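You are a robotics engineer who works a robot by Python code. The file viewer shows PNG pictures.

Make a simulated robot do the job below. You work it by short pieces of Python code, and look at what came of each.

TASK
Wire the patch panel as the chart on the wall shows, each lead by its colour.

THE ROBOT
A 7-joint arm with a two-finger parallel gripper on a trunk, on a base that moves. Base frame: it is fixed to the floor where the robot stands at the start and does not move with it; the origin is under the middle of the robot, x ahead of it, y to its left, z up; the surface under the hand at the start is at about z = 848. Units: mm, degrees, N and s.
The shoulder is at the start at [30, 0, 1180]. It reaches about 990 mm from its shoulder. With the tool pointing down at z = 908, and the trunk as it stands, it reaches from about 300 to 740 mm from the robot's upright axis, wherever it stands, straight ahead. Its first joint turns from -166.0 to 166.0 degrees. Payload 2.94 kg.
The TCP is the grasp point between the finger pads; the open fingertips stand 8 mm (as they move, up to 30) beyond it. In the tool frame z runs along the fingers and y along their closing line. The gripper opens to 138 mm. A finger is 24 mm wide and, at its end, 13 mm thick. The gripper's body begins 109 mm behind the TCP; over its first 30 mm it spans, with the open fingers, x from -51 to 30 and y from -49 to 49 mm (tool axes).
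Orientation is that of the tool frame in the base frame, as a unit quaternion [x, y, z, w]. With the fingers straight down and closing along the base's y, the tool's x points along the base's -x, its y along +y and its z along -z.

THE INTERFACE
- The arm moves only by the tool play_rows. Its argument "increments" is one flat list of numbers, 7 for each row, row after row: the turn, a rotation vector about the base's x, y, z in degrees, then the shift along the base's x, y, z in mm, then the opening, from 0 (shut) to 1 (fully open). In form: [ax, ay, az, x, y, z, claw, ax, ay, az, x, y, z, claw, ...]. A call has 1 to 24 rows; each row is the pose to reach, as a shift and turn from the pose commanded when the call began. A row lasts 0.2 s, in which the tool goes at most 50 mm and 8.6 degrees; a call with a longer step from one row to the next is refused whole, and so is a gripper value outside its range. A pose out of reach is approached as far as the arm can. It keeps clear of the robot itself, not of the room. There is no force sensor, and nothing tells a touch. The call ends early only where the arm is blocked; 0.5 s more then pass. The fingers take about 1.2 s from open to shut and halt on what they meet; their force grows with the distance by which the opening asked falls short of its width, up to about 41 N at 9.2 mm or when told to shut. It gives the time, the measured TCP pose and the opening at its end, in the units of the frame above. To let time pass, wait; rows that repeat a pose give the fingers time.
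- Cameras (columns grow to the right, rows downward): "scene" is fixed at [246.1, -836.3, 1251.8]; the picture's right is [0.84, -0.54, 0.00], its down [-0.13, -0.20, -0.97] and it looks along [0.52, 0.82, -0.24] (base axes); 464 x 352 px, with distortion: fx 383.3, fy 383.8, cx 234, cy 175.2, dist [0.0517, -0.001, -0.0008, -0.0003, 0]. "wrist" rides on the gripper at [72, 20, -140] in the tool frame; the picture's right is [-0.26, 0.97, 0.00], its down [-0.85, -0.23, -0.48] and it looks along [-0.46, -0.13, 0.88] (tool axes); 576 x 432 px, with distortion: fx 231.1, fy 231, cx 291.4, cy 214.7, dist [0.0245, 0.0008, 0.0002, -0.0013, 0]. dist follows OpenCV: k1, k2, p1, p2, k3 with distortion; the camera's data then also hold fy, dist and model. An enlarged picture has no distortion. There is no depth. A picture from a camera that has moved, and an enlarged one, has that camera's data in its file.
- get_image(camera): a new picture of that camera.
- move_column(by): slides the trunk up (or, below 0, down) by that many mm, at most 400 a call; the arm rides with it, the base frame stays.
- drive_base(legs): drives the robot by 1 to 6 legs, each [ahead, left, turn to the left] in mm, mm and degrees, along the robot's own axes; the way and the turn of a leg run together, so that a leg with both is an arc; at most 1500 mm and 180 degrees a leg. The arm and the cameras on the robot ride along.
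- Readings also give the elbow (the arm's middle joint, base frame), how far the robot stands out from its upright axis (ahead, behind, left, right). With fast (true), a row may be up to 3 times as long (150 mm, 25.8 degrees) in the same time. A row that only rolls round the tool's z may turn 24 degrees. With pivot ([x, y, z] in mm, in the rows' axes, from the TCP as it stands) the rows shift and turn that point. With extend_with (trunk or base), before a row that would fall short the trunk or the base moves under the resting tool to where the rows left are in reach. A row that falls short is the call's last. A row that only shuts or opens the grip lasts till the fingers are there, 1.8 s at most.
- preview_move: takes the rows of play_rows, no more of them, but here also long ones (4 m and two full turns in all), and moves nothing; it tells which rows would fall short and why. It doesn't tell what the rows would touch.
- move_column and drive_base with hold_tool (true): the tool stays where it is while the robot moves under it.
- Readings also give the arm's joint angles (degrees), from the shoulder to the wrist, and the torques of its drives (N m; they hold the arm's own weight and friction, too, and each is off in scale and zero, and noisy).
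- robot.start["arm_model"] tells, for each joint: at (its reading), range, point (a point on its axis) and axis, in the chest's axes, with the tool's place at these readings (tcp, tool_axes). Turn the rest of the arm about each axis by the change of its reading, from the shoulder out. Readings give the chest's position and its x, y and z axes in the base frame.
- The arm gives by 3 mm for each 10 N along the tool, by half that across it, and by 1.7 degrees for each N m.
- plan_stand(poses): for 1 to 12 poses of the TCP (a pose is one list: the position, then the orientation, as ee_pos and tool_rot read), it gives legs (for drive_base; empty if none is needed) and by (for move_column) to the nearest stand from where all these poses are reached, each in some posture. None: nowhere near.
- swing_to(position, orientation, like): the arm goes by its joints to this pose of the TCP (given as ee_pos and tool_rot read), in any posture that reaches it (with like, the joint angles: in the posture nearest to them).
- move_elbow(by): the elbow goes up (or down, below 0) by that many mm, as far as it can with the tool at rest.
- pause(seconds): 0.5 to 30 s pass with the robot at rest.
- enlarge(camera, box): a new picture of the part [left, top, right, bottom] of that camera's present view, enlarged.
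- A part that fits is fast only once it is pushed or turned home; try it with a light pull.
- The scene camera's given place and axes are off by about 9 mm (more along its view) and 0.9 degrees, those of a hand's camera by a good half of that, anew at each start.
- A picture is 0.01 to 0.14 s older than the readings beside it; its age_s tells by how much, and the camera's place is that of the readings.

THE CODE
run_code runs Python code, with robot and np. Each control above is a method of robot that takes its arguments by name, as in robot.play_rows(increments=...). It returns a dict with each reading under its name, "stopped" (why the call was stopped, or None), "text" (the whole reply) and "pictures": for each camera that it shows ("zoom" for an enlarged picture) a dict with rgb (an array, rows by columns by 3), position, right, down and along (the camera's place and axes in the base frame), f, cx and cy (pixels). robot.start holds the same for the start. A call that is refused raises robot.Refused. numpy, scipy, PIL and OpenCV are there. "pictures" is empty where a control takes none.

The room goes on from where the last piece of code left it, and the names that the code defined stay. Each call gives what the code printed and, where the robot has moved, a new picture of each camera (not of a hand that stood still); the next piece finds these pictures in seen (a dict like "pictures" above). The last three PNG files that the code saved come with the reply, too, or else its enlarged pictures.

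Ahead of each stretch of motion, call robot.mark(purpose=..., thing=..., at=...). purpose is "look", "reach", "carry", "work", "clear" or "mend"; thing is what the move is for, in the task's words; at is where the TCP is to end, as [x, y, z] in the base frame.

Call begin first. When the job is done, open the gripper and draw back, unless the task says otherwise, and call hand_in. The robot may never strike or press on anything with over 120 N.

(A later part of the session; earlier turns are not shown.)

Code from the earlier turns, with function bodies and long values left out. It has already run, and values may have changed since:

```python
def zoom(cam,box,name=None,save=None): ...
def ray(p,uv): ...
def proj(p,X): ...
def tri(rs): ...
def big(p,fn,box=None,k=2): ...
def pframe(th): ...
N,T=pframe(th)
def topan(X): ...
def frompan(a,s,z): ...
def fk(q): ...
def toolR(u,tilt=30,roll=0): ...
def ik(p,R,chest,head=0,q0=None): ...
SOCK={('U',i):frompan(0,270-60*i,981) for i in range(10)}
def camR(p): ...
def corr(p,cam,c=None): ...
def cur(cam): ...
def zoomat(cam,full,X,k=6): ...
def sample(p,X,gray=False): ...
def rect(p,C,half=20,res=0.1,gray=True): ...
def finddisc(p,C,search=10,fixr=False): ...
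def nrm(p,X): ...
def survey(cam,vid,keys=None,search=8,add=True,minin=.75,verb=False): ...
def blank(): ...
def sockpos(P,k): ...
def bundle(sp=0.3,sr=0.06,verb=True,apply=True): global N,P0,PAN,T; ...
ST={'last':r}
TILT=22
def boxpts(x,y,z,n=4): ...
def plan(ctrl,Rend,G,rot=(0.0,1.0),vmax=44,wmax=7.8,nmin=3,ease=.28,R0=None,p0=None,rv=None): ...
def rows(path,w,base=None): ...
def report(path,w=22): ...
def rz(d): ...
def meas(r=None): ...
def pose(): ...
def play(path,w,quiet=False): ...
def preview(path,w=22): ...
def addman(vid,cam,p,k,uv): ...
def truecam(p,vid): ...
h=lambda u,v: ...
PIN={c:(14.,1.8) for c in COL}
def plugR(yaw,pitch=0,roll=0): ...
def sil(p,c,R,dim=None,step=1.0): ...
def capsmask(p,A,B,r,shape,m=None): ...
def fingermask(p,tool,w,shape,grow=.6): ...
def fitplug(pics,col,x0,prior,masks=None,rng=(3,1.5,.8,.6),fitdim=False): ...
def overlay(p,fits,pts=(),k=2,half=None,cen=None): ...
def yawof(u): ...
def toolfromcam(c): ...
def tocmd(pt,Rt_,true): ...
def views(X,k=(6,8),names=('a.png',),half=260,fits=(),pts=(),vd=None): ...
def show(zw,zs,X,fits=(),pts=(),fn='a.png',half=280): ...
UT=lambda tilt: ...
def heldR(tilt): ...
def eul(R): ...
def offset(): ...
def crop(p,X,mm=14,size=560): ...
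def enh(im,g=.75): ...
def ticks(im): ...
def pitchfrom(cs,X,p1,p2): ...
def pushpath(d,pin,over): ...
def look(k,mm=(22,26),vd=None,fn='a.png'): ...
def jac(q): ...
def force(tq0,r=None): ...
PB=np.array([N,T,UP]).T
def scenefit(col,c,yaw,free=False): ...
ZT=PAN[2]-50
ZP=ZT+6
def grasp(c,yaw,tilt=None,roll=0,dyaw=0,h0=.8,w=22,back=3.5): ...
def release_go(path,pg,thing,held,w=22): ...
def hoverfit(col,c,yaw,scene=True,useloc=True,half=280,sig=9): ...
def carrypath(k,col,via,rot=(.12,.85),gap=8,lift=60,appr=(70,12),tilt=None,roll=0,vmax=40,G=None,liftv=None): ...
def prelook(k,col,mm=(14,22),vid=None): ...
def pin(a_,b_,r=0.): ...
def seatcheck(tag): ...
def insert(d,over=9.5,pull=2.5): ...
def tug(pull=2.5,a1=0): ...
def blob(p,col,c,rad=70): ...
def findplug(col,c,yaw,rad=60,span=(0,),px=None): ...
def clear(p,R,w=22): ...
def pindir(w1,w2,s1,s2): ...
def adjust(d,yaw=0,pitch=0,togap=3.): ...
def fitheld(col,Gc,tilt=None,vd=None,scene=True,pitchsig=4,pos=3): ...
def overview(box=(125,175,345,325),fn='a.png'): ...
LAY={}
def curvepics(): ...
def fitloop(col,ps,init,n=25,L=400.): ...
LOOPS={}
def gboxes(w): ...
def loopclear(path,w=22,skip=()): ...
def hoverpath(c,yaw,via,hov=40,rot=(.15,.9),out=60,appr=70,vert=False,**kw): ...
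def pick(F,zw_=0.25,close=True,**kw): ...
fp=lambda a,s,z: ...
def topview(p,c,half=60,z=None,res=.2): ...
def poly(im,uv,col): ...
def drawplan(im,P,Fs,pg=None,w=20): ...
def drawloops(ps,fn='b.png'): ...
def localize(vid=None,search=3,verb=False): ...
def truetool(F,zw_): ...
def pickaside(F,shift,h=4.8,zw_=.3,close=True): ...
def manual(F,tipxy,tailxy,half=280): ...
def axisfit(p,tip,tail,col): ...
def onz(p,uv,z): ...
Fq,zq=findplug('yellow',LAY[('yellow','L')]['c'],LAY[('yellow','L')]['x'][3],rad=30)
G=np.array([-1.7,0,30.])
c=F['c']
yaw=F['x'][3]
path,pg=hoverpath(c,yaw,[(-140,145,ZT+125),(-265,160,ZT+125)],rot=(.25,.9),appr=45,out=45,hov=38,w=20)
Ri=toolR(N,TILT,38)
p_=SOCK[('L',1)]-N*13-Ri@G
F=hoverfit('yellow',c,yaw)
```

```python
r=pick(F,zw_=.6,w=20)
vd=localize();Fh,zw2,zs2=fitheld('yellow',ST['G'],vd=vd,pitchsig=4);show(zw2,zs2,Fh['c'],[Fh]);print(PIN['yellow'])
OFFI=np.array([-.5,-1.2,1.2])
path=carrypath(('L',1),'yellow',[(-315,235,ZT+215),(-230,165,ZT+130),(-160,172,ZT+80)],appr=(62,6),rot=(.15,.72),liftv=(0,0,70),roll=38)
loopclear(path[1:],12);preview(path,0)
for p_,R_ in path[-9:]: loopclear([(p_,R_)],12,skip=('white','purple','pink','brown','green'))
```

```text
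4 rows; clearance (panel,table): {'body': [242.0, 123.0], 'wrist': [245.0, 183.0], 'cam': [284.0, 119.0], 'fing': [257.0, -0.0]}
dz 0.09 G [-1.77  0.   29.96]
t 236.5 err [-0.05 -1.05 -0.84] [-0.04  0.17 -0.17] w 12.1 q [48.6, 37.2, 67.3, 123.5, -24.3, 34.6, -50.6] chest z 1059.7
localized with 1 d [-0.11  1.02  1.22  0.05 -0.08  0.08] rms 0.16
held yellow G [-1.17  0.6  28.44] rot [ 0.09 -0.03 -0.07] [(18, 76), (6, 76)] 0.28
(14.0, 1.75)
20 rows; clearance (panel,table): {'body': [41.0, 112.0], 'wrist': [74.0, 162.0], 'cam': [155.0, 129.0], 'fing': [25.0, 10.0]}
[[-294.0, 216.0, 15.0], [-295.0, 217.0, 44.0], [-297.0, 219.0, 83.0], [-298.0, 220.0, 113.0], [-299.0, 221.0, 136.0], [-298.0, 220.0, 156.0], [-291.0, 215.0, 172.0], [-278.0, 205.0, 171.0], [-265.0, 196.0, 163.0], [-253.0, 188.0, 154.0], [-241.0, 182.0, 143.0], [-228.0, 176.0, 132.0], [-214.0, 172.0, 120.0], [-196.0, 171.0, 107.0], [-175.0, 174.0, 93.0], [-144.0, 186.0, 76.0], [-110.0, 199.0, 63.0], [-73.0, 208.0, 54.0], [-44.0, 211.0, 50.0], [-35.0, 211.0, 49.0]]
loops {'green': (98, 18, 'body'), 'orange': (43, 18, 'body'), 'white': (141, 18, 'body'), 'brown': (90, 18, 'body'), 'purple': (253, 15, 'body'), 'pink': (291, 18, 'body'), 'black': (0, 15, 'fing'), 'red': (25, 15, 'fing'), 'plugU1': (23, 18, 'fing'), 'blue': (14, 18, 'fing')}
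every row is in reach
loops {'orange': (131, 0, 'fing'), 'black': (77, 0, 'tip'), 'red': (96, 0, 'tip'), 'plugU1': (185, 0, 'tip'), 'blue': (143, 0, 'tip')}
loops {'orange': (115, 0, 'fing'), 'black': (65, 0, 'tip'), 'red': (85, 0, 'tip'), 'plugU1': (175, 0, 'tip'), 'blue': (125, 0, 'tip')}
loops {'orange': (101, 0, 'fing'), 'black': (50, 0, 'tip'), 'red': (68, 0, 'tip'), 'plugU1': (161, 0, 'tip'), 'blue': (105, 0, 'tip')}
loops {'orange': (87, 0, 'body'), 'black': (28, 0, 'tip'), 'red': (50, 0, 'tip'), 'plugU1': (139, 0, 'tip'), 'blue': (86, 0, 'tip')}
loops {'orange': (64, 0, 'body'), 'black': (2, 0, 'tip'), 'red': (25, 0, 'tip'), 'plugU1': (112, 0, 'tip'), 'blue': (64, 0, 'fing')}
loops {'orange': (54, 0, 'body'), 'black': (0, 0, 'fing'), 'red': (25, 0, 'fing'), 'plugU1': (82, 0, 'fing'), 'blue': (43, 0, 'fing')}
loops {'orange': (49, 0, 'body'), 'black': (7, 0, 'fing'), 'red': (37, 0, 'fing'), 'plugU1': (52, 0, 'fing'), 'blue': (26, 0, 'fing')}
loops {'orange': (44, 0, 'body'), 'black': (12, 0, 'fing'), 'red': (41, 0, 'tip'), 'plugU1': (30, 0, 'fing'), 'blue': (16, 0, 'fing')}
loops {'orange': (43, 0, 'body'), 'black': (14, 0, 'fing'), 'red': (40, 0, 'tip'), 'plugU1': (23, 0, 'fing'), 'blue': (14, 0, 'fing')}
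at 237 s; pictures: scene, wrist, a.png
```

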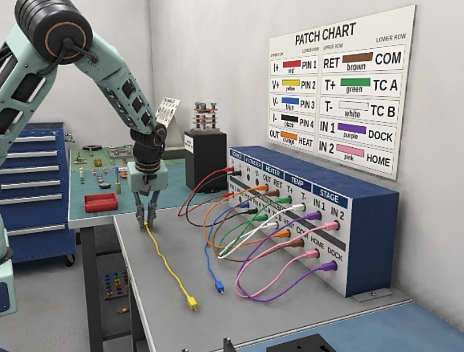

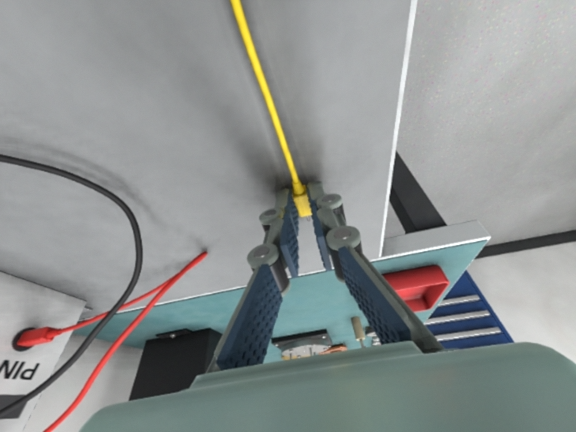

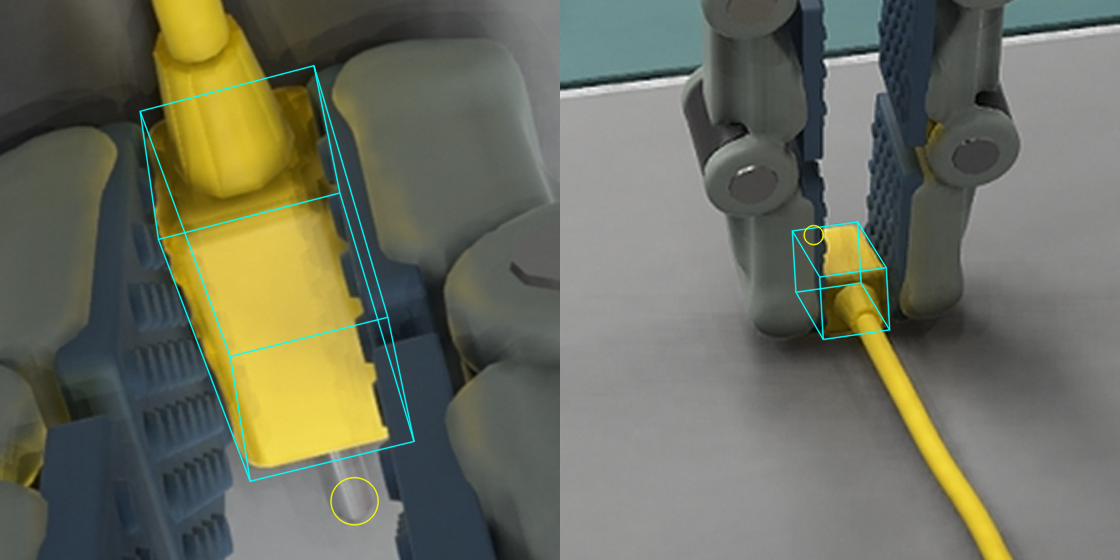

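```python
ST['G']=np.array([-1.5,0,29.3])
path=carrypath(('L',1),'yellow',[(-315,235,ZT+215),(-235,155,ZT+135),(-160,152,ZT+88),(-105,182,ZT+62)],appr=(32,2),rot=(.15,.68),liftv=(0,0,70),roll=38)
preview(path,0)
for p_,R_ in path[-9:]: loopclear([(p_,R_)],12,skip=('white','purple','pink','brown','green'))
blank()
```

```text
21 rows; clearance (panel,table): {'body': [40.0, 111.0], 'wrist': [74.0, 161.0], 'cam': [155.0, 128.0], 'fing': [25.0, 10.0]}
[[-294.0, 216.0, 15.0], [-294.0, 216.0, 44.0], [-297.0, 218.0, 83.0], [-298.0, 220.0, 111.0], [-299.0, 220.0, 133.0], [-299.0, 220.0, 152.0], [-295.0, 216.0, 169.0], [-285.0, 206.0, 175.0], [-274.0, 195.0, 170.0], [-263.0, 186.0, 163.0], [-252.0, 178.0, 154.0], [-240.0, 170.0, 144.0], [-228.0, 164.0, 134.0], [-213.0, 159.0, 123.0], [-194.0, 155.0, 110.0], [-167.0, 157.0, 94.0], [-135.0, 167.0, 77.0], [-104.0, 185.0, 63.0], [-72.0, 204.0, 54.0], [-44.0, 211.0, 50.0], [-35.0, 211.0, 49.0]]
every row is in reach
loops {'orange': (121, 0, 'fing'), 'black': (85, 0, 'tip'), 'red': (105, 0, 'tip'), 'plugU1': (188, 0, 'tip'), 'blue': (138, 0, 'tip')}
loops {'orange': (105, 0, 'fing'), 'black': (74, 0, 'tip'), 'red': (93, 0, 'tip'), 'plugU1': (178, 0, 'tip'), 'blue': (119, 0, 'tip')}
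loops {'orange': (89, 0, 'fing'), 'black': (59, 0, 'tip'), 'red': (79, 0, 'tip'), 'plugU1': (159, 0, 'tip'), 'blue': (98, 0, 'tip')}
loops {'orange': (73, 0, 'fing'), 'black': (38, 0, 'tip'), 'red': (61, 0, 'tip'), 'plugU1': (134, 0, 'tip'), 'blue': (72, 0, 'tip')}
loops {'orange': (52, 0, 'body'), 'black': (22, 0, 'tip'), 'red': (44, 0, 'tip'), 'plugU1': (106, 0, 'tip'), 'blue': (47, 0, 'tip')}
loops {'orange': (41, 0, 'body'), 'black': (13, 0, 'fing'), 'red': (40, 0, 'fing'), 'plugU1': (77, 0, 'fing'), 'blue': (32, 0, 'fing')}
loops {'orange': (45, 0, 'body'), 'black': (11, 0, 'fing'), 'red': (42, 0, 'fing'), 'plugU1': (51, 0, 'fing'), 'blue': (21, 0, 'fing')}
loops {'orange': (44, 0, 'body'), 'black': (13, 0, 'fing'), 'red': (41, 0, 'tip'), 'plugU1': (29, 0, 'fing'), 'blue': (15, 0, 'fing')}
loops {'orange': (43, 0, 'body'), 'black': (14, 0, 'fing'), 'red': (39, 0, 'tip'), 'plugU1': (23, 0, 'fing'), 'blue': (14, 0, 'fing')}
at 237 s; pictures: scene, wrist, n.png
```

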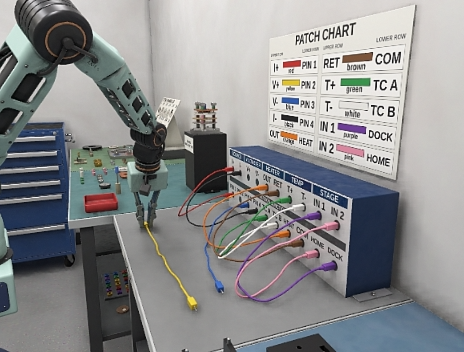

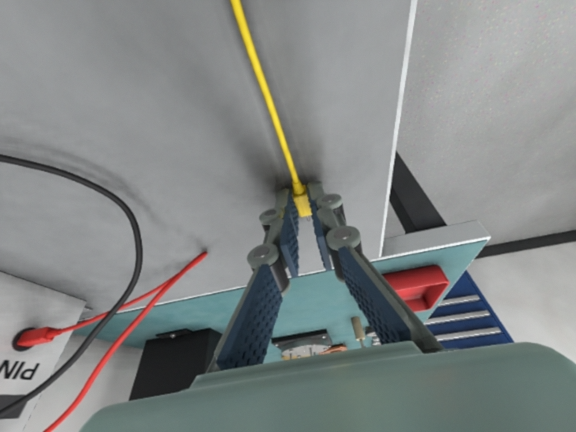

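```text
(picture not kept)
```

```python
robot.mark(purpose='carry',thing='yellow lead to PIN 2',at=path[-1][0].tolist())
play(path,0);prelook(('L',1),'yellow')
```

```text
t 241.2 err [1.18 0.43 1.28] [ 0.23 -0.02 -0.12] w 12.1 q [36.8, 44.7, 45.3, 97.2, 12.3, 21.1, -1.4] chest z 1059.6
localized with 4 d [ 0.25  0.25 -1.18  0.09  0.05 -0.02] rms 0.25
held yellow G [-1.5   0.65 29.34] rot [ 0.16  0.1  -0.04] [(21, 76), (0, 76)] 0.17
apex by body fit [-7.64  1.34 -0.16] px [[312. 312.]] [[325. 271.]]
tool-cmd [ 0.47 -0.59  0.52] [ 0.25 -0.11  0.02]
at 241 s; pictures: scene, wrist, a.png
```

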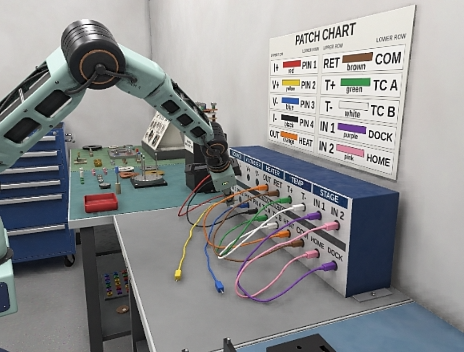

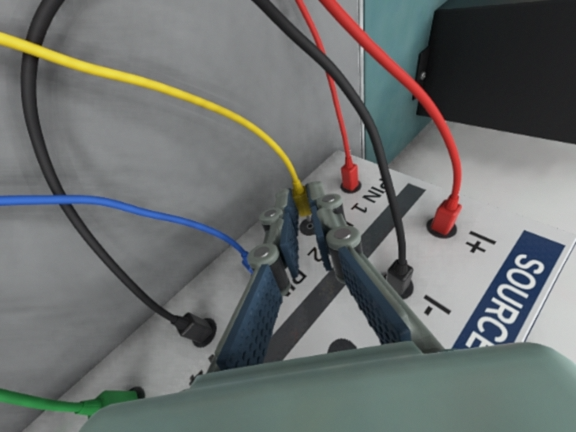

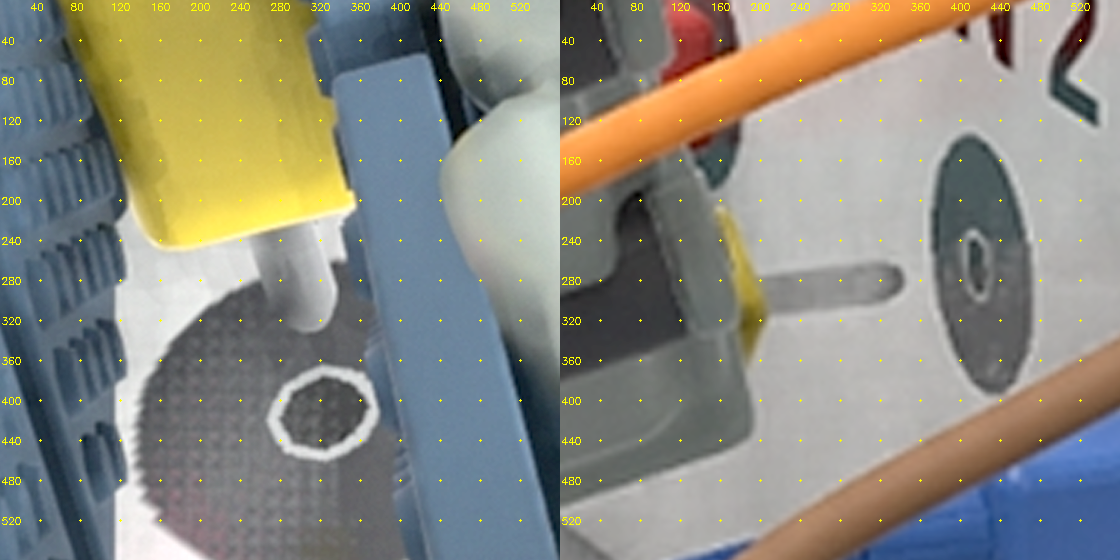

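```python
d=pin((311,325),(341,279),.3)
if abs(d[1])<2.5 and abs(d[2])<2.5 and -10<d[0]<-4: insert(d)
```

```text
apex-socket [-5.87  1.32 -0.81] miss 0.17 in tool [-27.54   0.31  40.34]
t 242.6 err [-7.6   1.58  0.77] [0.29 0.61 0.6 ] w 12.1 q [34.1, 47.0, 43.0, 90.8, 11.3, 25.6, -0.7] chest z 1060.3
localized with 5 d [-0.5   0.02  0.49  0.    0.04 -0.03] rms 0.29
held yellow G [-1.88  0.64 29.1 ] rot [ 0.04  0.07 -0.05] [(19, 76), (0, 76)] 0.47
pressed face by apex [ 0.25 -0.04  0.1 ] face by body [-0.75 -0.43  1.12] force [ 9.75  0.64 -0.25]
t 243.2 err [3.91 0.07 0.17] [ 0.42 -0.32 -0.05] w 12.1 q [35.2, 46.3, 44.0, 93.1, 11.8, 22.9, -1.4] chest z 1059.2
localized with 5 d [-0.28 -0.92 -0.14  0.05  0.06 -0.11] rms 0.34
held yellow G [-1.84  0.65 29.12] rot [ 0.14  0.12 -0.04] [(19, 76), (0, 76)] 0.35
pulled face by apex [ 0.2  -0.17  0.27] face by body [-0.83 -0.33  1.02] force [-5.25 -3.84  0.65]
HOLDS
at 243 s; pictures: scene, wrist, a.png
```

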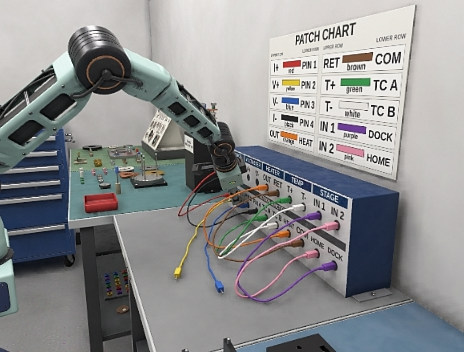

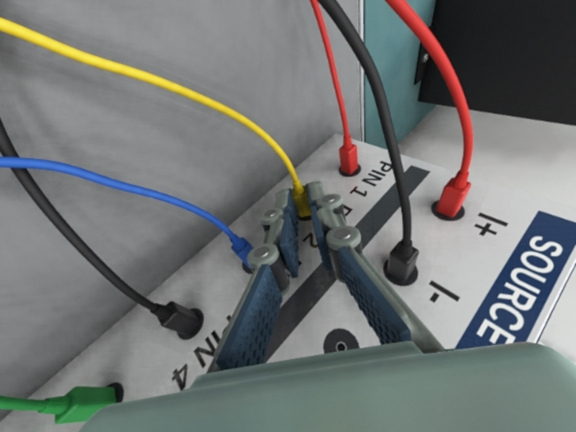

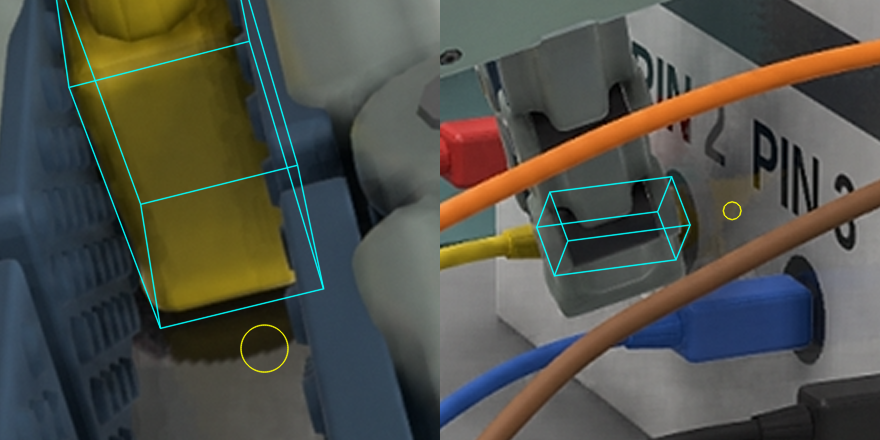

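```python
pS=overview((140,160,300,310),'b.png')
c0=onz(corr(cur('scene'),'scene'),(178,272),ZP);print(topan(c0))
Fq,zq=findplug('yellow',c0,yawof(N)-115,rad=40,span=(-15,0,15));LAY[('yellow','R')]=Fq
Fb,zb=findplug('blue',LAY[('blue','R')]['c'],LAY[('blue','R')]['x'][3],rad=50,span=(-15,0,15));LAY[('blue','R')]=Fb
show(zq,zq,Fq['c'],[Fq],half=170)
```

```text
[-276.37  -98.6   855.56]
yellow [-277.7  -101.82  855.56] yaw to N -114.4 0.49 [(64, 76)]
blue [-214.37 -187.23  855.56] yaw to N -94.9 0.53 [(56, 76)]
at 243 s; pictures: b.png, a.png
```

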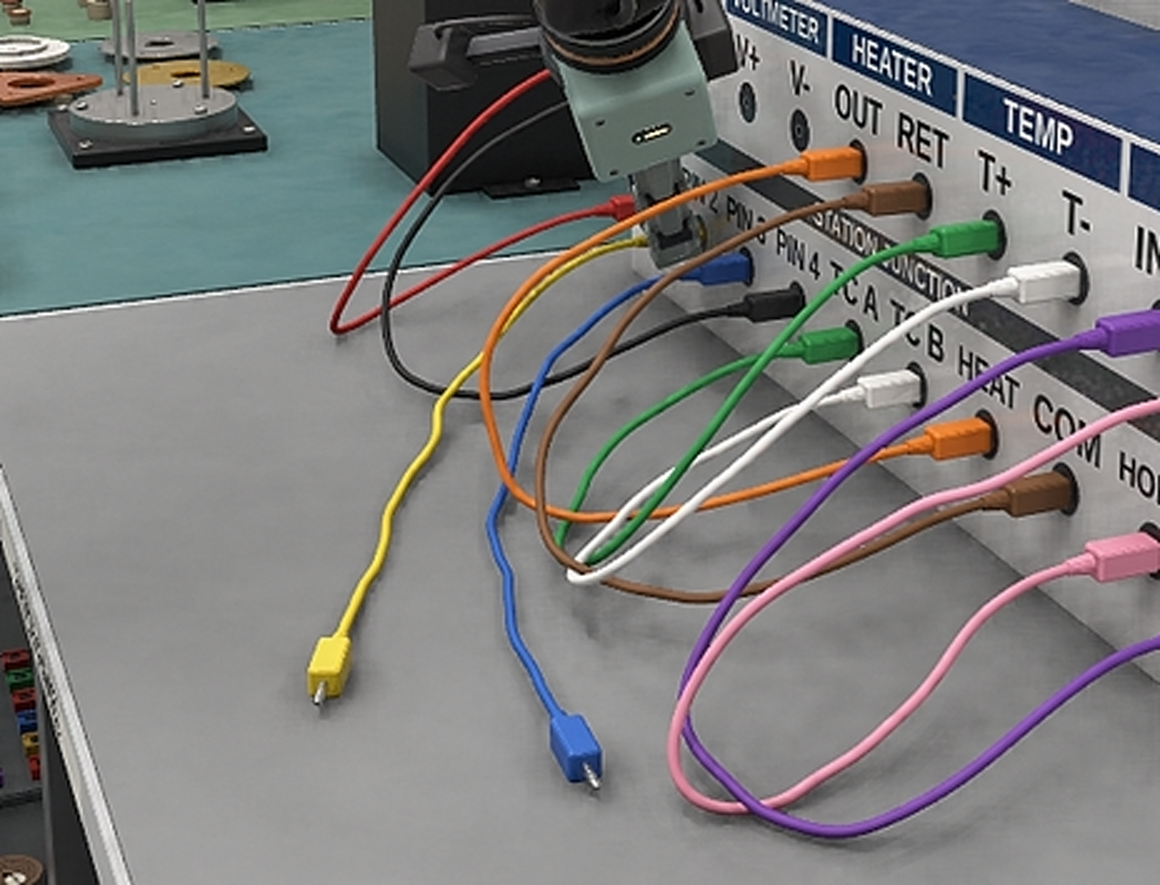

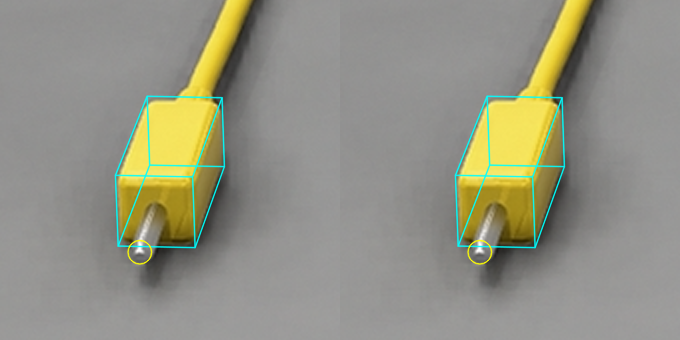

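```python
F=LAY[('yellow','R')];c=F['c'];yaw=F['x'][3]
path,pg=hoverpath(c,yaw,[(-115,150,ZT+130),(-240,110,ZT+150),(-280,-20,ZT+135)],rot=(.2,.9),appr=45,out=45,hov=38,w=19)
preview(path,19)
for p_,R_ in path[:8]: loopclear([(p_,R_)],19,skip=('white','purple','pink','brown','green'))
blank()
```

```text
21 rows; clearance (panel,table): {'body': [27.0, 120.0], 'wrist': [61.0, 170.0], 'cam': [142.0, 144.0], 'fing': [12.0, 35.0]}
[[-23.0, 205.0, 56.0], [-41.0, 188.0, 78.0], [-73.0, 170.0, 101.0], [-105.0, 156.0, 117.0], [-130.0, 147.0, 126.0], [-152.0, 139.0, 133.0], [-171.0, 131.0, 137.0], [-188.0, 122.0, 140.0], [-204.0, 113.0, 143.0], [-219.0, 102.0, 144.0], [-232.0, 89.0, 144.0], [-242.0, 74.0, 144.0], [-251.0, 58.0, 142.0], [-258.0, 41.0, 140.0], [-264.0, 22.0, 136.0], [-268.0, 3.0, 130.0], [-270.0, -18.0, 120.0], [-269.0, -41.0, 105.0], [-268.0, -66.0, 77.0], [-269.0, -81.0, 49.0], [-271.0, -85.0, 40.0]]
loops {'green': (65, 18, 'fing'), 'orange': (55, 0, 'body'), 'white': (67, 18, 'fing'), 'brown': (50, 18, 'fing'), 'purple': (120, 18, 'fing'), 'pink': (154, 18, 'tip'), 'black': (21, 0, 'tip'), 'red': (66, 0, 'tip'), 'plugU1': (39, 0, 'tip'), 'blue': (40, 0, 'tip')}
loops {'green': (66, 0, 'fing'), 'orange': (32, 0, 'cam'), 'white': (57, 0, 'fing'), 'brown': (48, 0, 'fing'), 'purple': (111, 0, 'fing'), 'pink': (140, 0, 'fing'), 'black': (133, 0, 'cam'), 'red': (194, 0, 'cam'), 'plugU1': (220, 0, 'cam'), 'blue': (36, 0, 'fing')}
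every row is in reach
loops {'orange': (40, 0, 'body'), 'black': (14, 0, 'fing'), 'red': (46, 0, 'tip'), 'plugU1': (11, 0, 'fing'), 'blue': (9, 0, 'fing')}
loops {'orange': (41, 0, 'body'), 'black': (13, 0, 'fing'), 'red': (64, 0, 'fing'), 'plugU1': (15, 0, 'fing'), 'blue': (20, 0, 'tip')}
loops {'orange': (55, 0, 'body'), 'black': (21, 0, 'tip'), 'red': (66, 0, 'tip'), 'plugU1': (39, 0, 'tip'), 'blue': (40, 0, 'tip')}
loops {'orange': (67, 0, 'fing'), 'black': (33, 0, 'tip'), 'red': (69, 0, 'tip'), 'plugU1': (70, 0, 'tip'), 'blue': (63, 0, 'tip')}
loops {'orange': (73, 0, 'fing'), 'black': (49, 0, 'tip'), 'red': (77, 0, 'tip'), 'plugU1': (95, 0, 'tip'), 'blue': (78, 0, 'tip')}
loops {'orange': (76, 0, 'fing'), 'black': (63, 0, 'tip'), 'red': (88, 0, 'tip'), 'plugU1': (117, 0, 'tip'), 'blue': (91, 0, 'tip')}
loops {'orange': (83, 0, 'fing'), 'black': (76, 0, 'tip'), 'red': (99, 0, 'tip'), 'plugU1': (137, 0, 'tip'), 'blue': (102, 0, 'tip')}
loops {'orange': (86, 0, 'tip'), 'black': (89, 0, 'tip'), 'red': (110, 0, 'tip'), 'plugU1': (156, 0, 'tip'), 'blue': (112, 0, 'tip')}
at 243 s; pictures: scene, wrist, n.png
```

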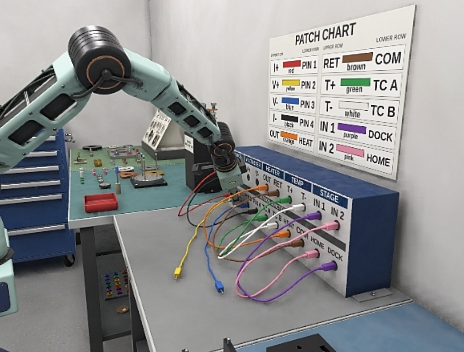

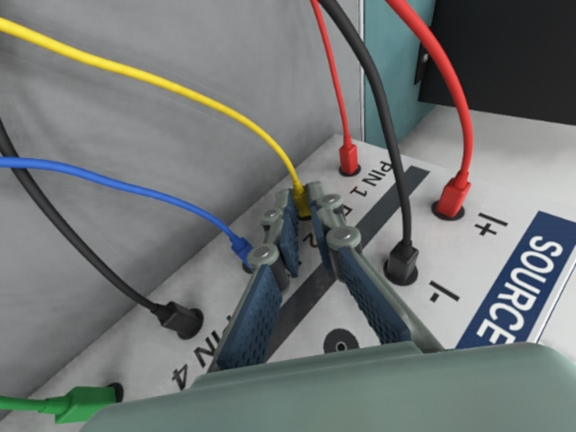

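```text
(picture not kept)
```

```python
release_go(path,pg,'yellow lead, free plug','yellow plug in PIN 2',w=19)
F=hoverfit('yellow',c,yaw)
```

```text
t 249.1 err [ 0.58 -2.01  0.  ] [-0.06  0.13  0.11] w 18.8 q [22.3, 22.1, 18.2, 111.9, -29.6, 62.1, 137.1] chest z 1060.3
no sockets
yellow wrist [-275.38 -101.98  855.56] yaw -114.5 [(68, 76)] 0.62 free z -4.3
  both [-275.52 -102.23  855.25] [(68, 76), (7, 76)] 0.61
  tool-cmd [-0.15 -4.27 -0.42] [-0.13  0.16  0.07]
at 249 s; pictures: scene, wrist, a.png
```

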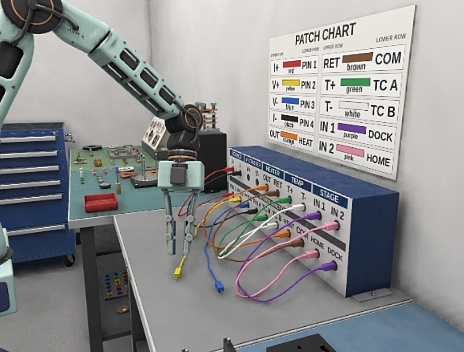

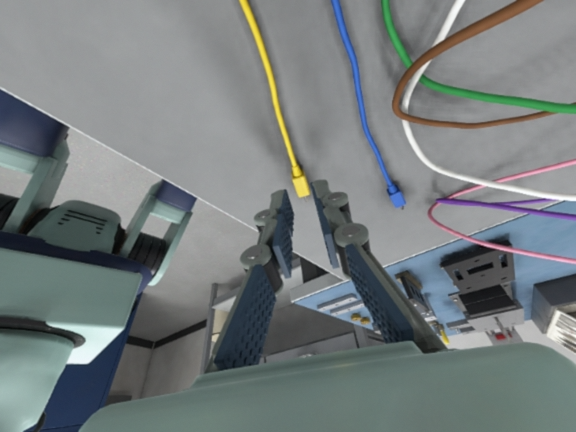

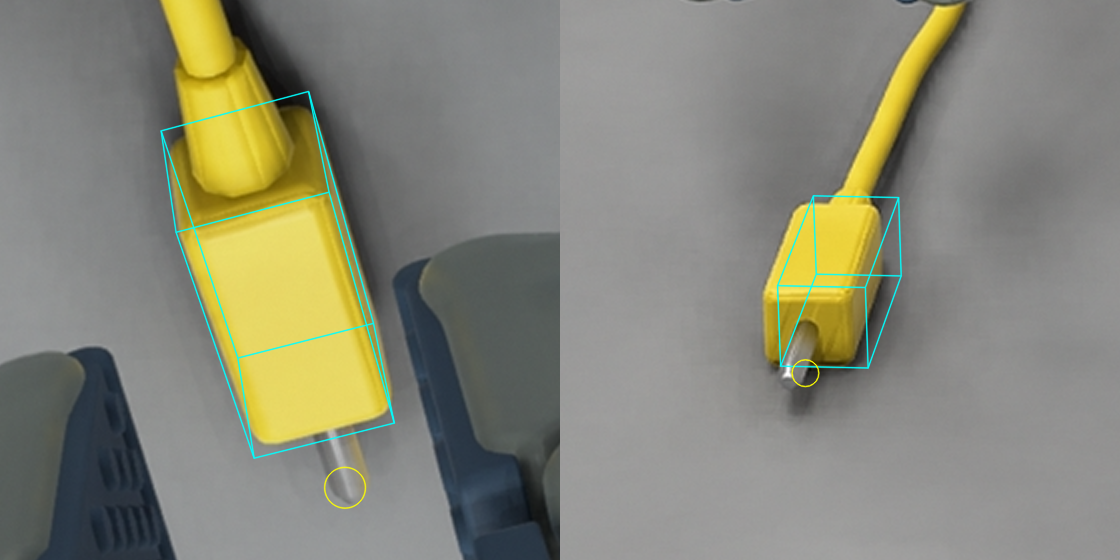

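```python
r=pick(F,zw_=.4,w=19)
Fh,zw2,zs2=fitheld('yellow',ST['G'],vd=np.zeros(6),pitchsig=4);show(zw2,zs2,Fh['c'],[Fh])
OFFI=np.array([-.3,-1.5,1.5])
path=carrypath(('U',2),'yellow',[(-262,10,ZT+150),(-215,130,ZT+170)],appr=(75,8),rot=(.12,.8),lift=65)
loopclear(path[1:],12);preview(path,0)
```

```text
4 rows; clearance (panel,table): {'body': [184.0, 123.0], 'wrist': [181.0, 183.0], 'cam': [172.0, 119.0], 'fing': [213.0, 0.0]}
dz 0.85 G [-1.77  0.   29.96]
t 251.0 err [-0.3  -1.49  1.23] [ 0.04 -0.01 -0.03] w 12.0 q [24.3, 25.0, 18.7, 114.5, -32.6, 57.2, 139.6] chest z 1059.8
held yellow G [-3.03 -1.02 30.34] rot [-7.06 -8.12  0.06] [(8, 76), (27, 76)] 2.34
21 rows; clearance (panel,table): {'body': [90.0, 132.0], 'wrist': [160.0, 193.0], 'cam': [167.0, 128.0], 'fing': [25.0, 9.0]}
[[-275.0, -95.0, 15.0], [-271.0, -82.0, 41.0], [-267.0, -62.0, 71.0], [-264.0, -44.0, 92.0], [-262.0, -28.0, 107.0], [-259.0, -12.0, 119.0], [-256.0, 3.0, 129.0], [-253.0, 18.0, 138.0], [-249.0, 33.0, 145.0], [-244.0, 49.0, 151.0], [-237.0, 64.0, 155.0], [-229.0, 79.0, 159.0], [-219.0, 93.0, 160.0], [-207.0, 107.0, 160.0], [-191.0, 119.0, 159.0], [-172.0, 130.0, 156.0], [-147.0, 139.0, 151.0], [-111.0, 147.0, 145.0], [-73.0, 150.0, 138.0], [-45.0, 151.0, 135.0], [-35.0, 152.0, 134.0]]
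loops {'green': (67, 0, 'fing'), 'orange': (59, 0, 'cam'), 'white': (71, 0, 'fing'), 'brown': (52, 0, 'fing'), 'purple': (127, 0, 'fing'), 'pink': (161, 0, 'fing'), 'black': (36, 19, 'fing'), 'red': (83, 16, 'tip'), 'plugU1': (32, 19, 'tip'), 'blue': (49, 0, 'tip')}
every row is in reach
at 251 s; pictures: scene, wrist, a.png
```

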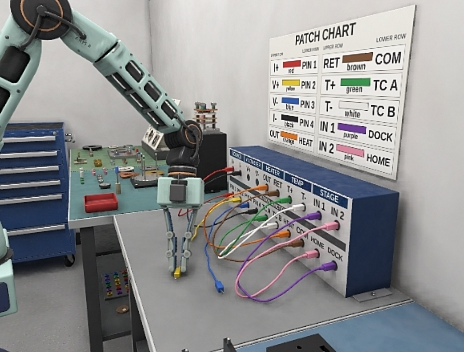

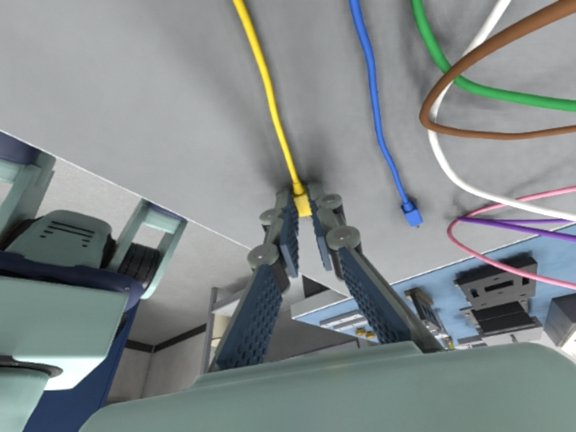

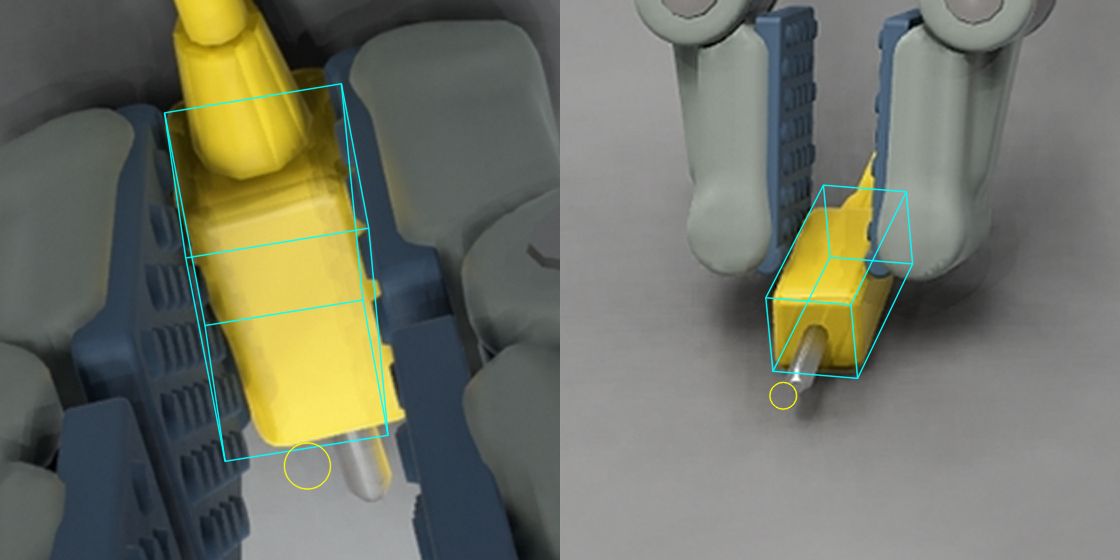

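```python
robot.mark(purpose='carry',thing='yellow lead to V+',at=path[-1][0].tolist())
play(path,0);prelook(('U',2),'yellow')
```

```text
t 255.8 err [-0.67 -3.62  0.13] [ 0.11 -0.36 -0.26] w 12.0 q [16.3, 31.6, 34.2, 83.9, -32.3, 51.4, 37.3] chest z 1059.6
localized with 17 d [-0.23 -0.12  0.27  0.12  0.03 -0.09] rms 0.24
held yellow G [-2.31  0.41 31.1 ] rot [ 0.    0.08 -0.05] [(22, 76), (13, 76)] 0.23
apex by body fit [-7.7  -0.62 -1.12] px [[282. 315.]] [[333. 291.]]
tool-cmd [-0.58 -2.35  1.05] [ 0.11 -0.3  -0.27]
at 256 s; pictures: scene, wrist, a.png
```

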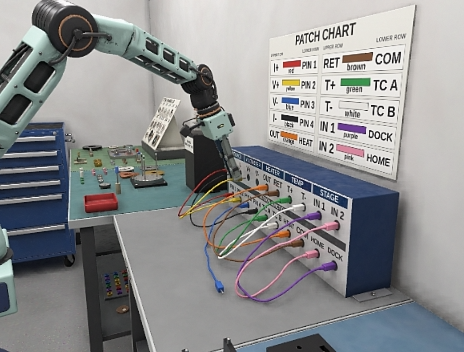

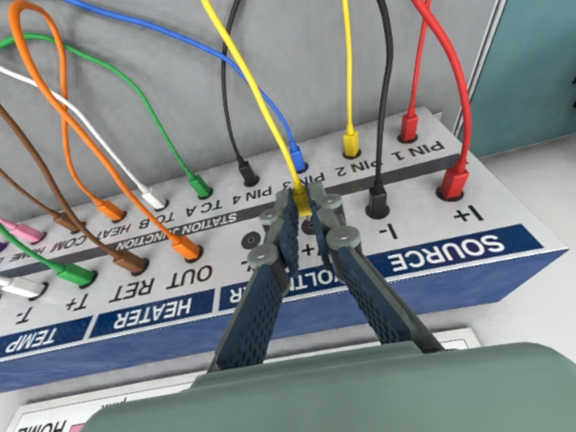

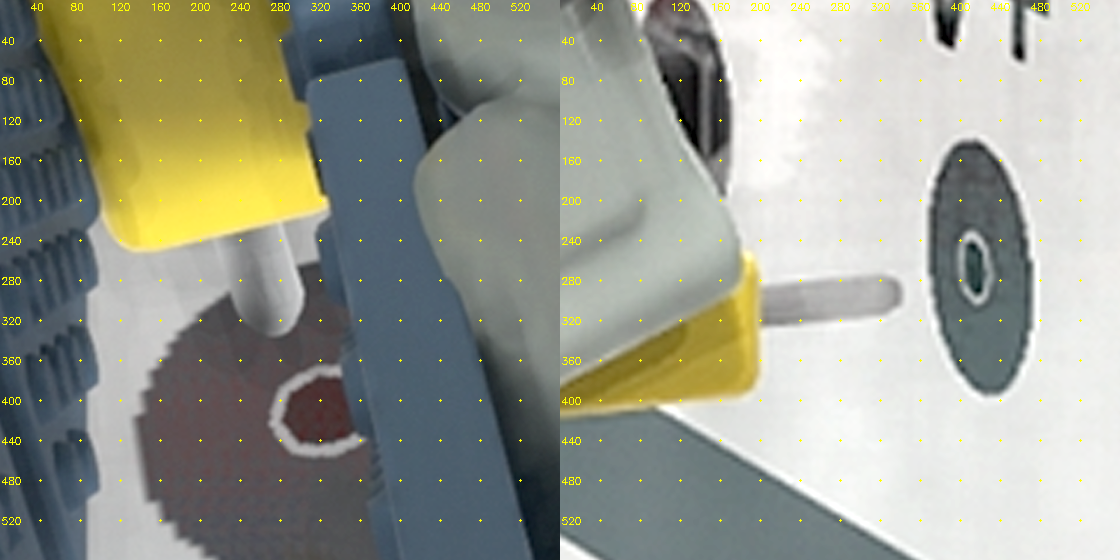

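```python
d=pin((278,328),(340,294),.3)
if abs(d[1])<2.5 and abs(d[2])<2.5 and -10<d[0]<-4: insert(d)
```

```text
apex-socket [-6.81 -0.97 -1.15] miss 0.25 in tool [-27.7    0.05  41.36]
t 257.5 err [-9.18 -1.15  0.78] [0.16 0.92 0.08] w 12.0 q [15.7, 36.5, 35.3, 76.3, -33.5, 56.0, 35.2] chest z 1059.5
localized with 16 d [-1.57  0.67  0.59  0.    0.02  0.01] rms 0.25
held yellow G [-2.63  0.37 31.23] rot [-0.05  0.22  0.  ] [(21, 76), (14, 76)] 0.44
pressed face by apex [ 0.29  0.05 -0.13] face by body [0.24 0.31 0.13] force [11.17  0.3   2.98]
t 258.2 err [ 2.03 -2.56 -0.42] [ 0.13 -0.47  0.21] w 12.0 q [16.3, 34.8, 35.1, 79.2, -33.7, 53.3, 36.2] chest z 1060.1
localized with 16 d [-0.55 -0.37  1.33 -0.03  0.23 -0.06] rms 0.25
held yellow G [-2.66  0.4  31.21] rot [-0.06 -0.05  0.02] [(21, 76), (13, 76)] 0.45
pulled face by apex [0.23 0.04 0.04] face by body [ 0.21  0.33 -0.03] force [-3.88 -0.36  2.59]
HOLDS
at 258 s; pictures: scene, wrist, a.png
```

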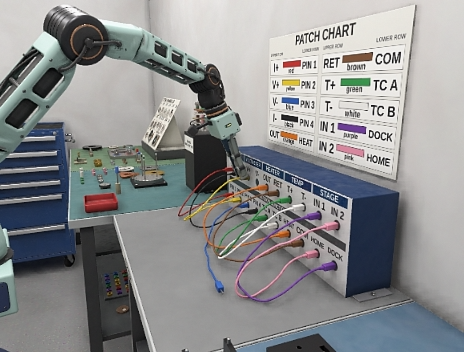

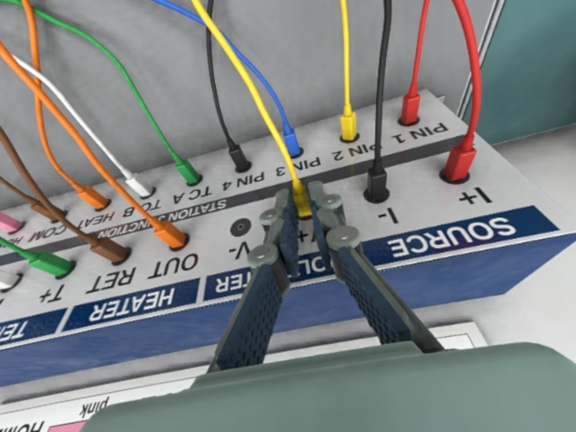

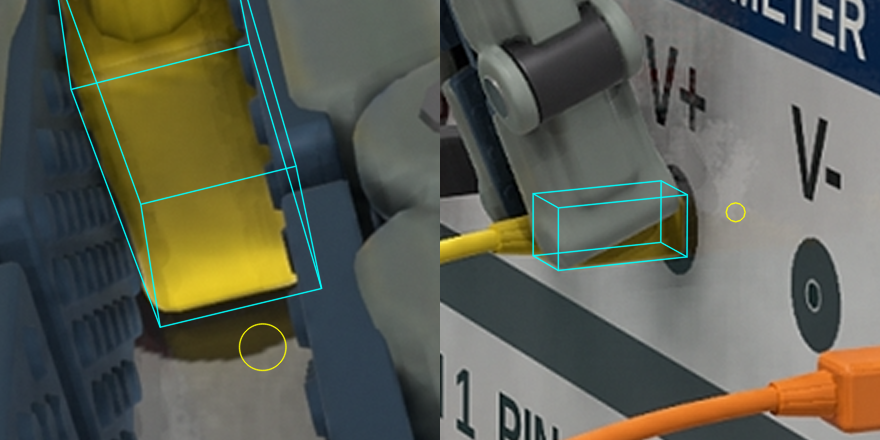

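```python
pS=overview((160,160,320,310),'b.png')
Fb,zb=findplug('blue',LAY[('blue','R')]['c'],LAY[('blue','R')]['x'][3],rad=50,span=(-15,0,15));LAY[('blue','R')]=Fb
ps=curvepics()
Xy=fitloop('yellow',ps,[(-110,205,25),(-170,185,20),(-188,150,45),(-140,148,100)]);LOOPS['yellow']=Xy
print([(topan(x)-[0,0,ZT]).round(0).tolist() for x in Xy]);drawloops(ps,'a.png')
c=Fb['c'];yaw=Fb['x'][3]
path,pg=hoverpath(c,yaw,[(-150,135,ZT+200),(-250,10,ZT+190),(-245,-130,ZT+140)],rot=(.12,.85),appr=45,out=45,hov=38,w=19,vert=True)
preview(path,19)
```

```text
blue [-214.28 -187.49  855.56] yaw to N -95.0 0.51 [(55, 76)]
localized with 16 d [-0.55 -0.36  1.32 -0.04  0.23 -0.06] rms 0.25
[[-36.0, 210.0, 50.0], [-52.0, 210.0, 49.0], [-68.0, 211.0, 47.0], [-84.0, 212.0, 43.0], [-100.0, 213.0, 39.0], [-116.0, 213.0, 34.0], [-132.0, 212.0, 29.0], [-147.0, 207.0, 25.0], [-161.0, 200.0, 22.0], [-173.0, 189.0, 21.0], [-182.0, 175.0, 23.0], [-186.0, 161.0, 28.0], [-185.0, 147.0, 35.0], [-179.0, 135.0, 45.0], [-170.0, 127.0, 55.0], [-159.0, 123.0, 66.0], [-146.0, 123.0, 77.0], [-134.0, 125.0, 87.0], [-121.0, 129.0, 97.0], [-109.0, 135.0, 107.0], [-96.0, 140.0, 116.0], [-83.0, 144.0, 124.0], [-68.0, 147.0, 130.0], [-52.0, 149.0, 133.0], [-36.0, 150.0, 135.0]]
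18 rows; clearance (panel,table): {'body': [95.0, 160.0], 'wrist': [160.0, 221.0], 'cam': [159.0, 156.0], 'fing': [12.0, 38.0]}
[[-23.0, 152.0, 144.0], [-46.0, 149.0, 166.0], [-85.0, 140.0, 183.0], [-124.0, 126.0, 191.0], [-153.0, 109.0, 193.0], [-177.0, 91.0, 194.0], [-196.0, 70.0, 193.0], [-212.0, 49.0, 191.0], [-225.0, 26.0, 187.0], [-234.0, 2.0, 182.0], [-241.0, -24.0, 175.0], [-244.0, -51.0, 166.0], [-244.0, -80.0, 155.0], [-240.0, -113.0, 139.0], [-230.0, -148.0, 116.0], [-218.0, -174.0, 84.0], [-214.0, -183.0, 53.0], [-213.0, -184.0, 42.0]]
loops {'green': (72, 15, 'fing'), 'orange': (78, 15, 'cam'), 'white': (30, 15, 'fing'), 'brown': (58, 15, 'fing'), 'purple': (13, 15, 'tip'), 'pink': (51, 14, 'tip'), 'black': (71, 0, 'tip'), 'red': (110, 0, 'tip'), 'plugU1': (78, 0, 'tip'), 'blue': (97, 15, 'tip'), 'yellow': (54, 0, 'tip')}
loops {'green': (48, 0, 'body'), 'orange': (62, 0, 'cam'), 'white': (22, 0, 'fing'), 'brown': (42, 0, 'cam'), 'purple': (16, 0, 'fing'), 'pink': (49, 0, 'tip'), 'black': (169, 0, 'cam'), 'red': (258, 0, 'cam'), 'plugU1': (262, 0, 'cam'), 'blue': (82, 0, 'fing'), 'yellow': (160, 0, 'cam')}
every row is in reach
at 258 s; pictures: scene, wrist, b.png, a.png
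```

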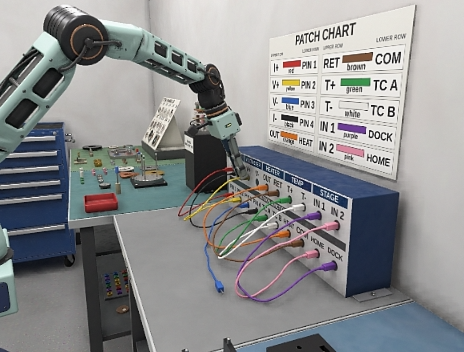

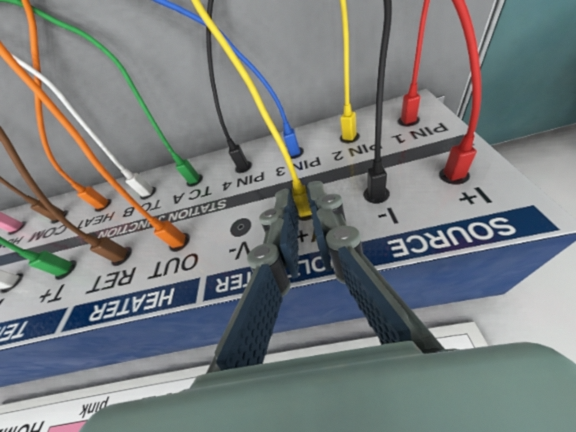

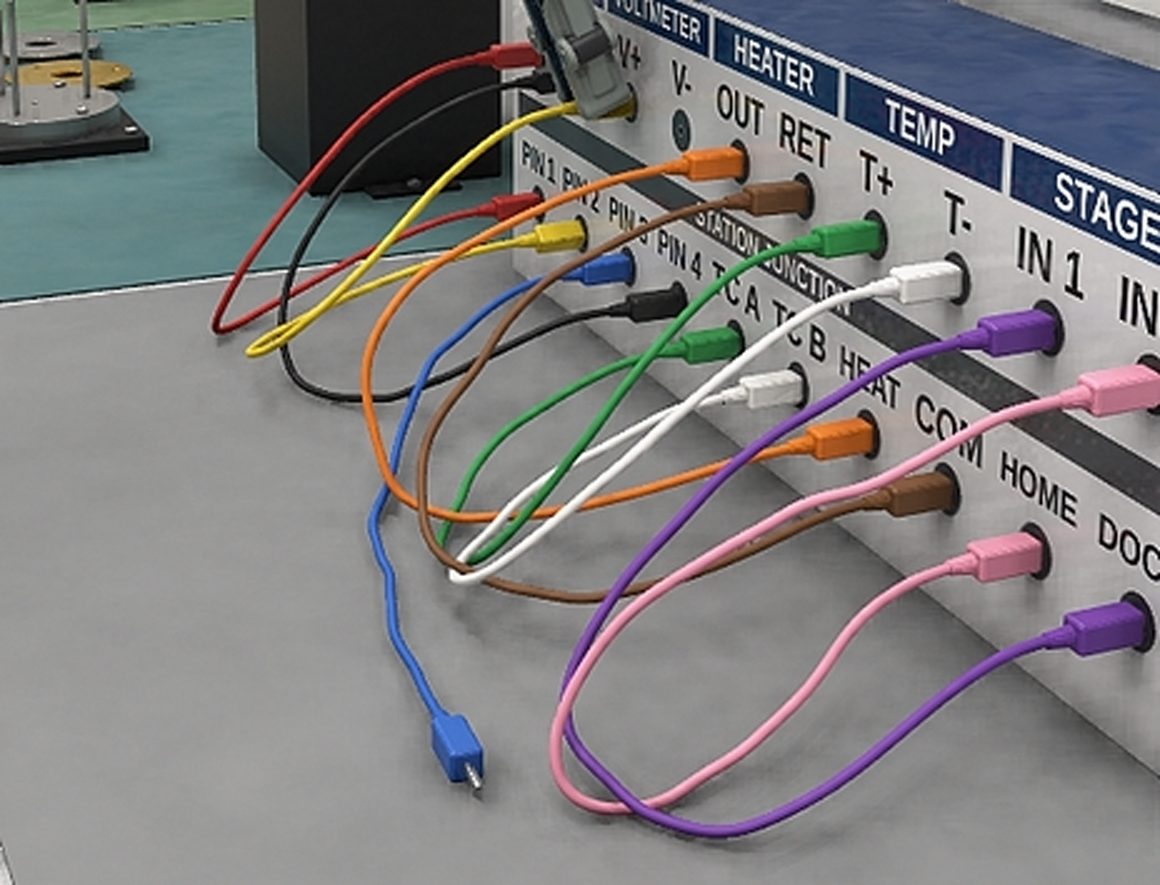

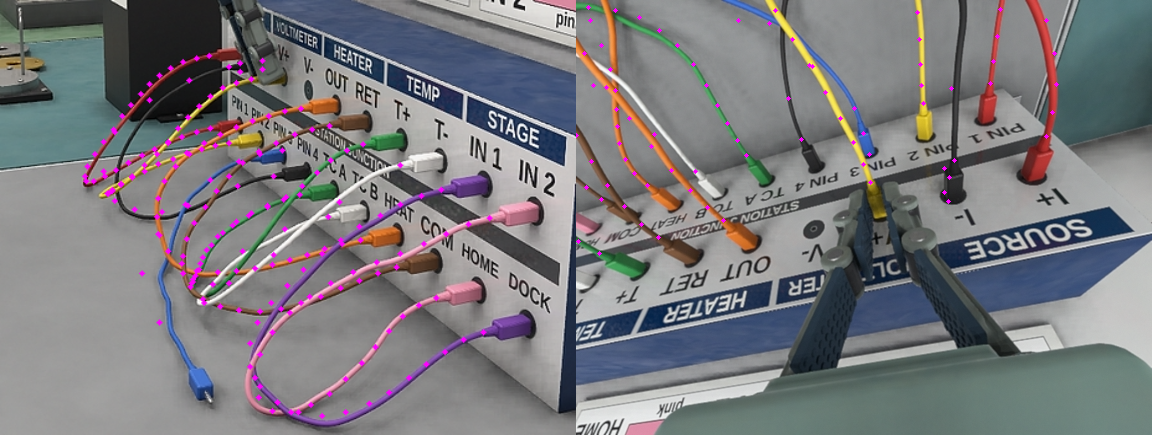

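```python
release_go(path,pg,'blue lead, free plug','yellow plug in V+',w=19)
F=hoverfit('blue',c,yaw)
```

```text
t 262.9 err [-1.3  -1.31  0.93] [-0.06 -0.1   0.03] w 18.7 q [31.4, 24.5, 16.1, 107.0, -36.0, 54.3, 110.9] chest z 1060.9
no sockets
blue wrist [-213.19 -189.57  855.56] yaw -94.8 [(68, 76)] 0.5 free z -3.5
  both [-213.58 -191.69  853.23] [(68, 76), (38, 76)] 0.45
  tool-cmd [-0.33 -2.78  2.25] [-0.05 -0.22  0.25]
at 263 s; pictures: scene, wrist, a.png
```

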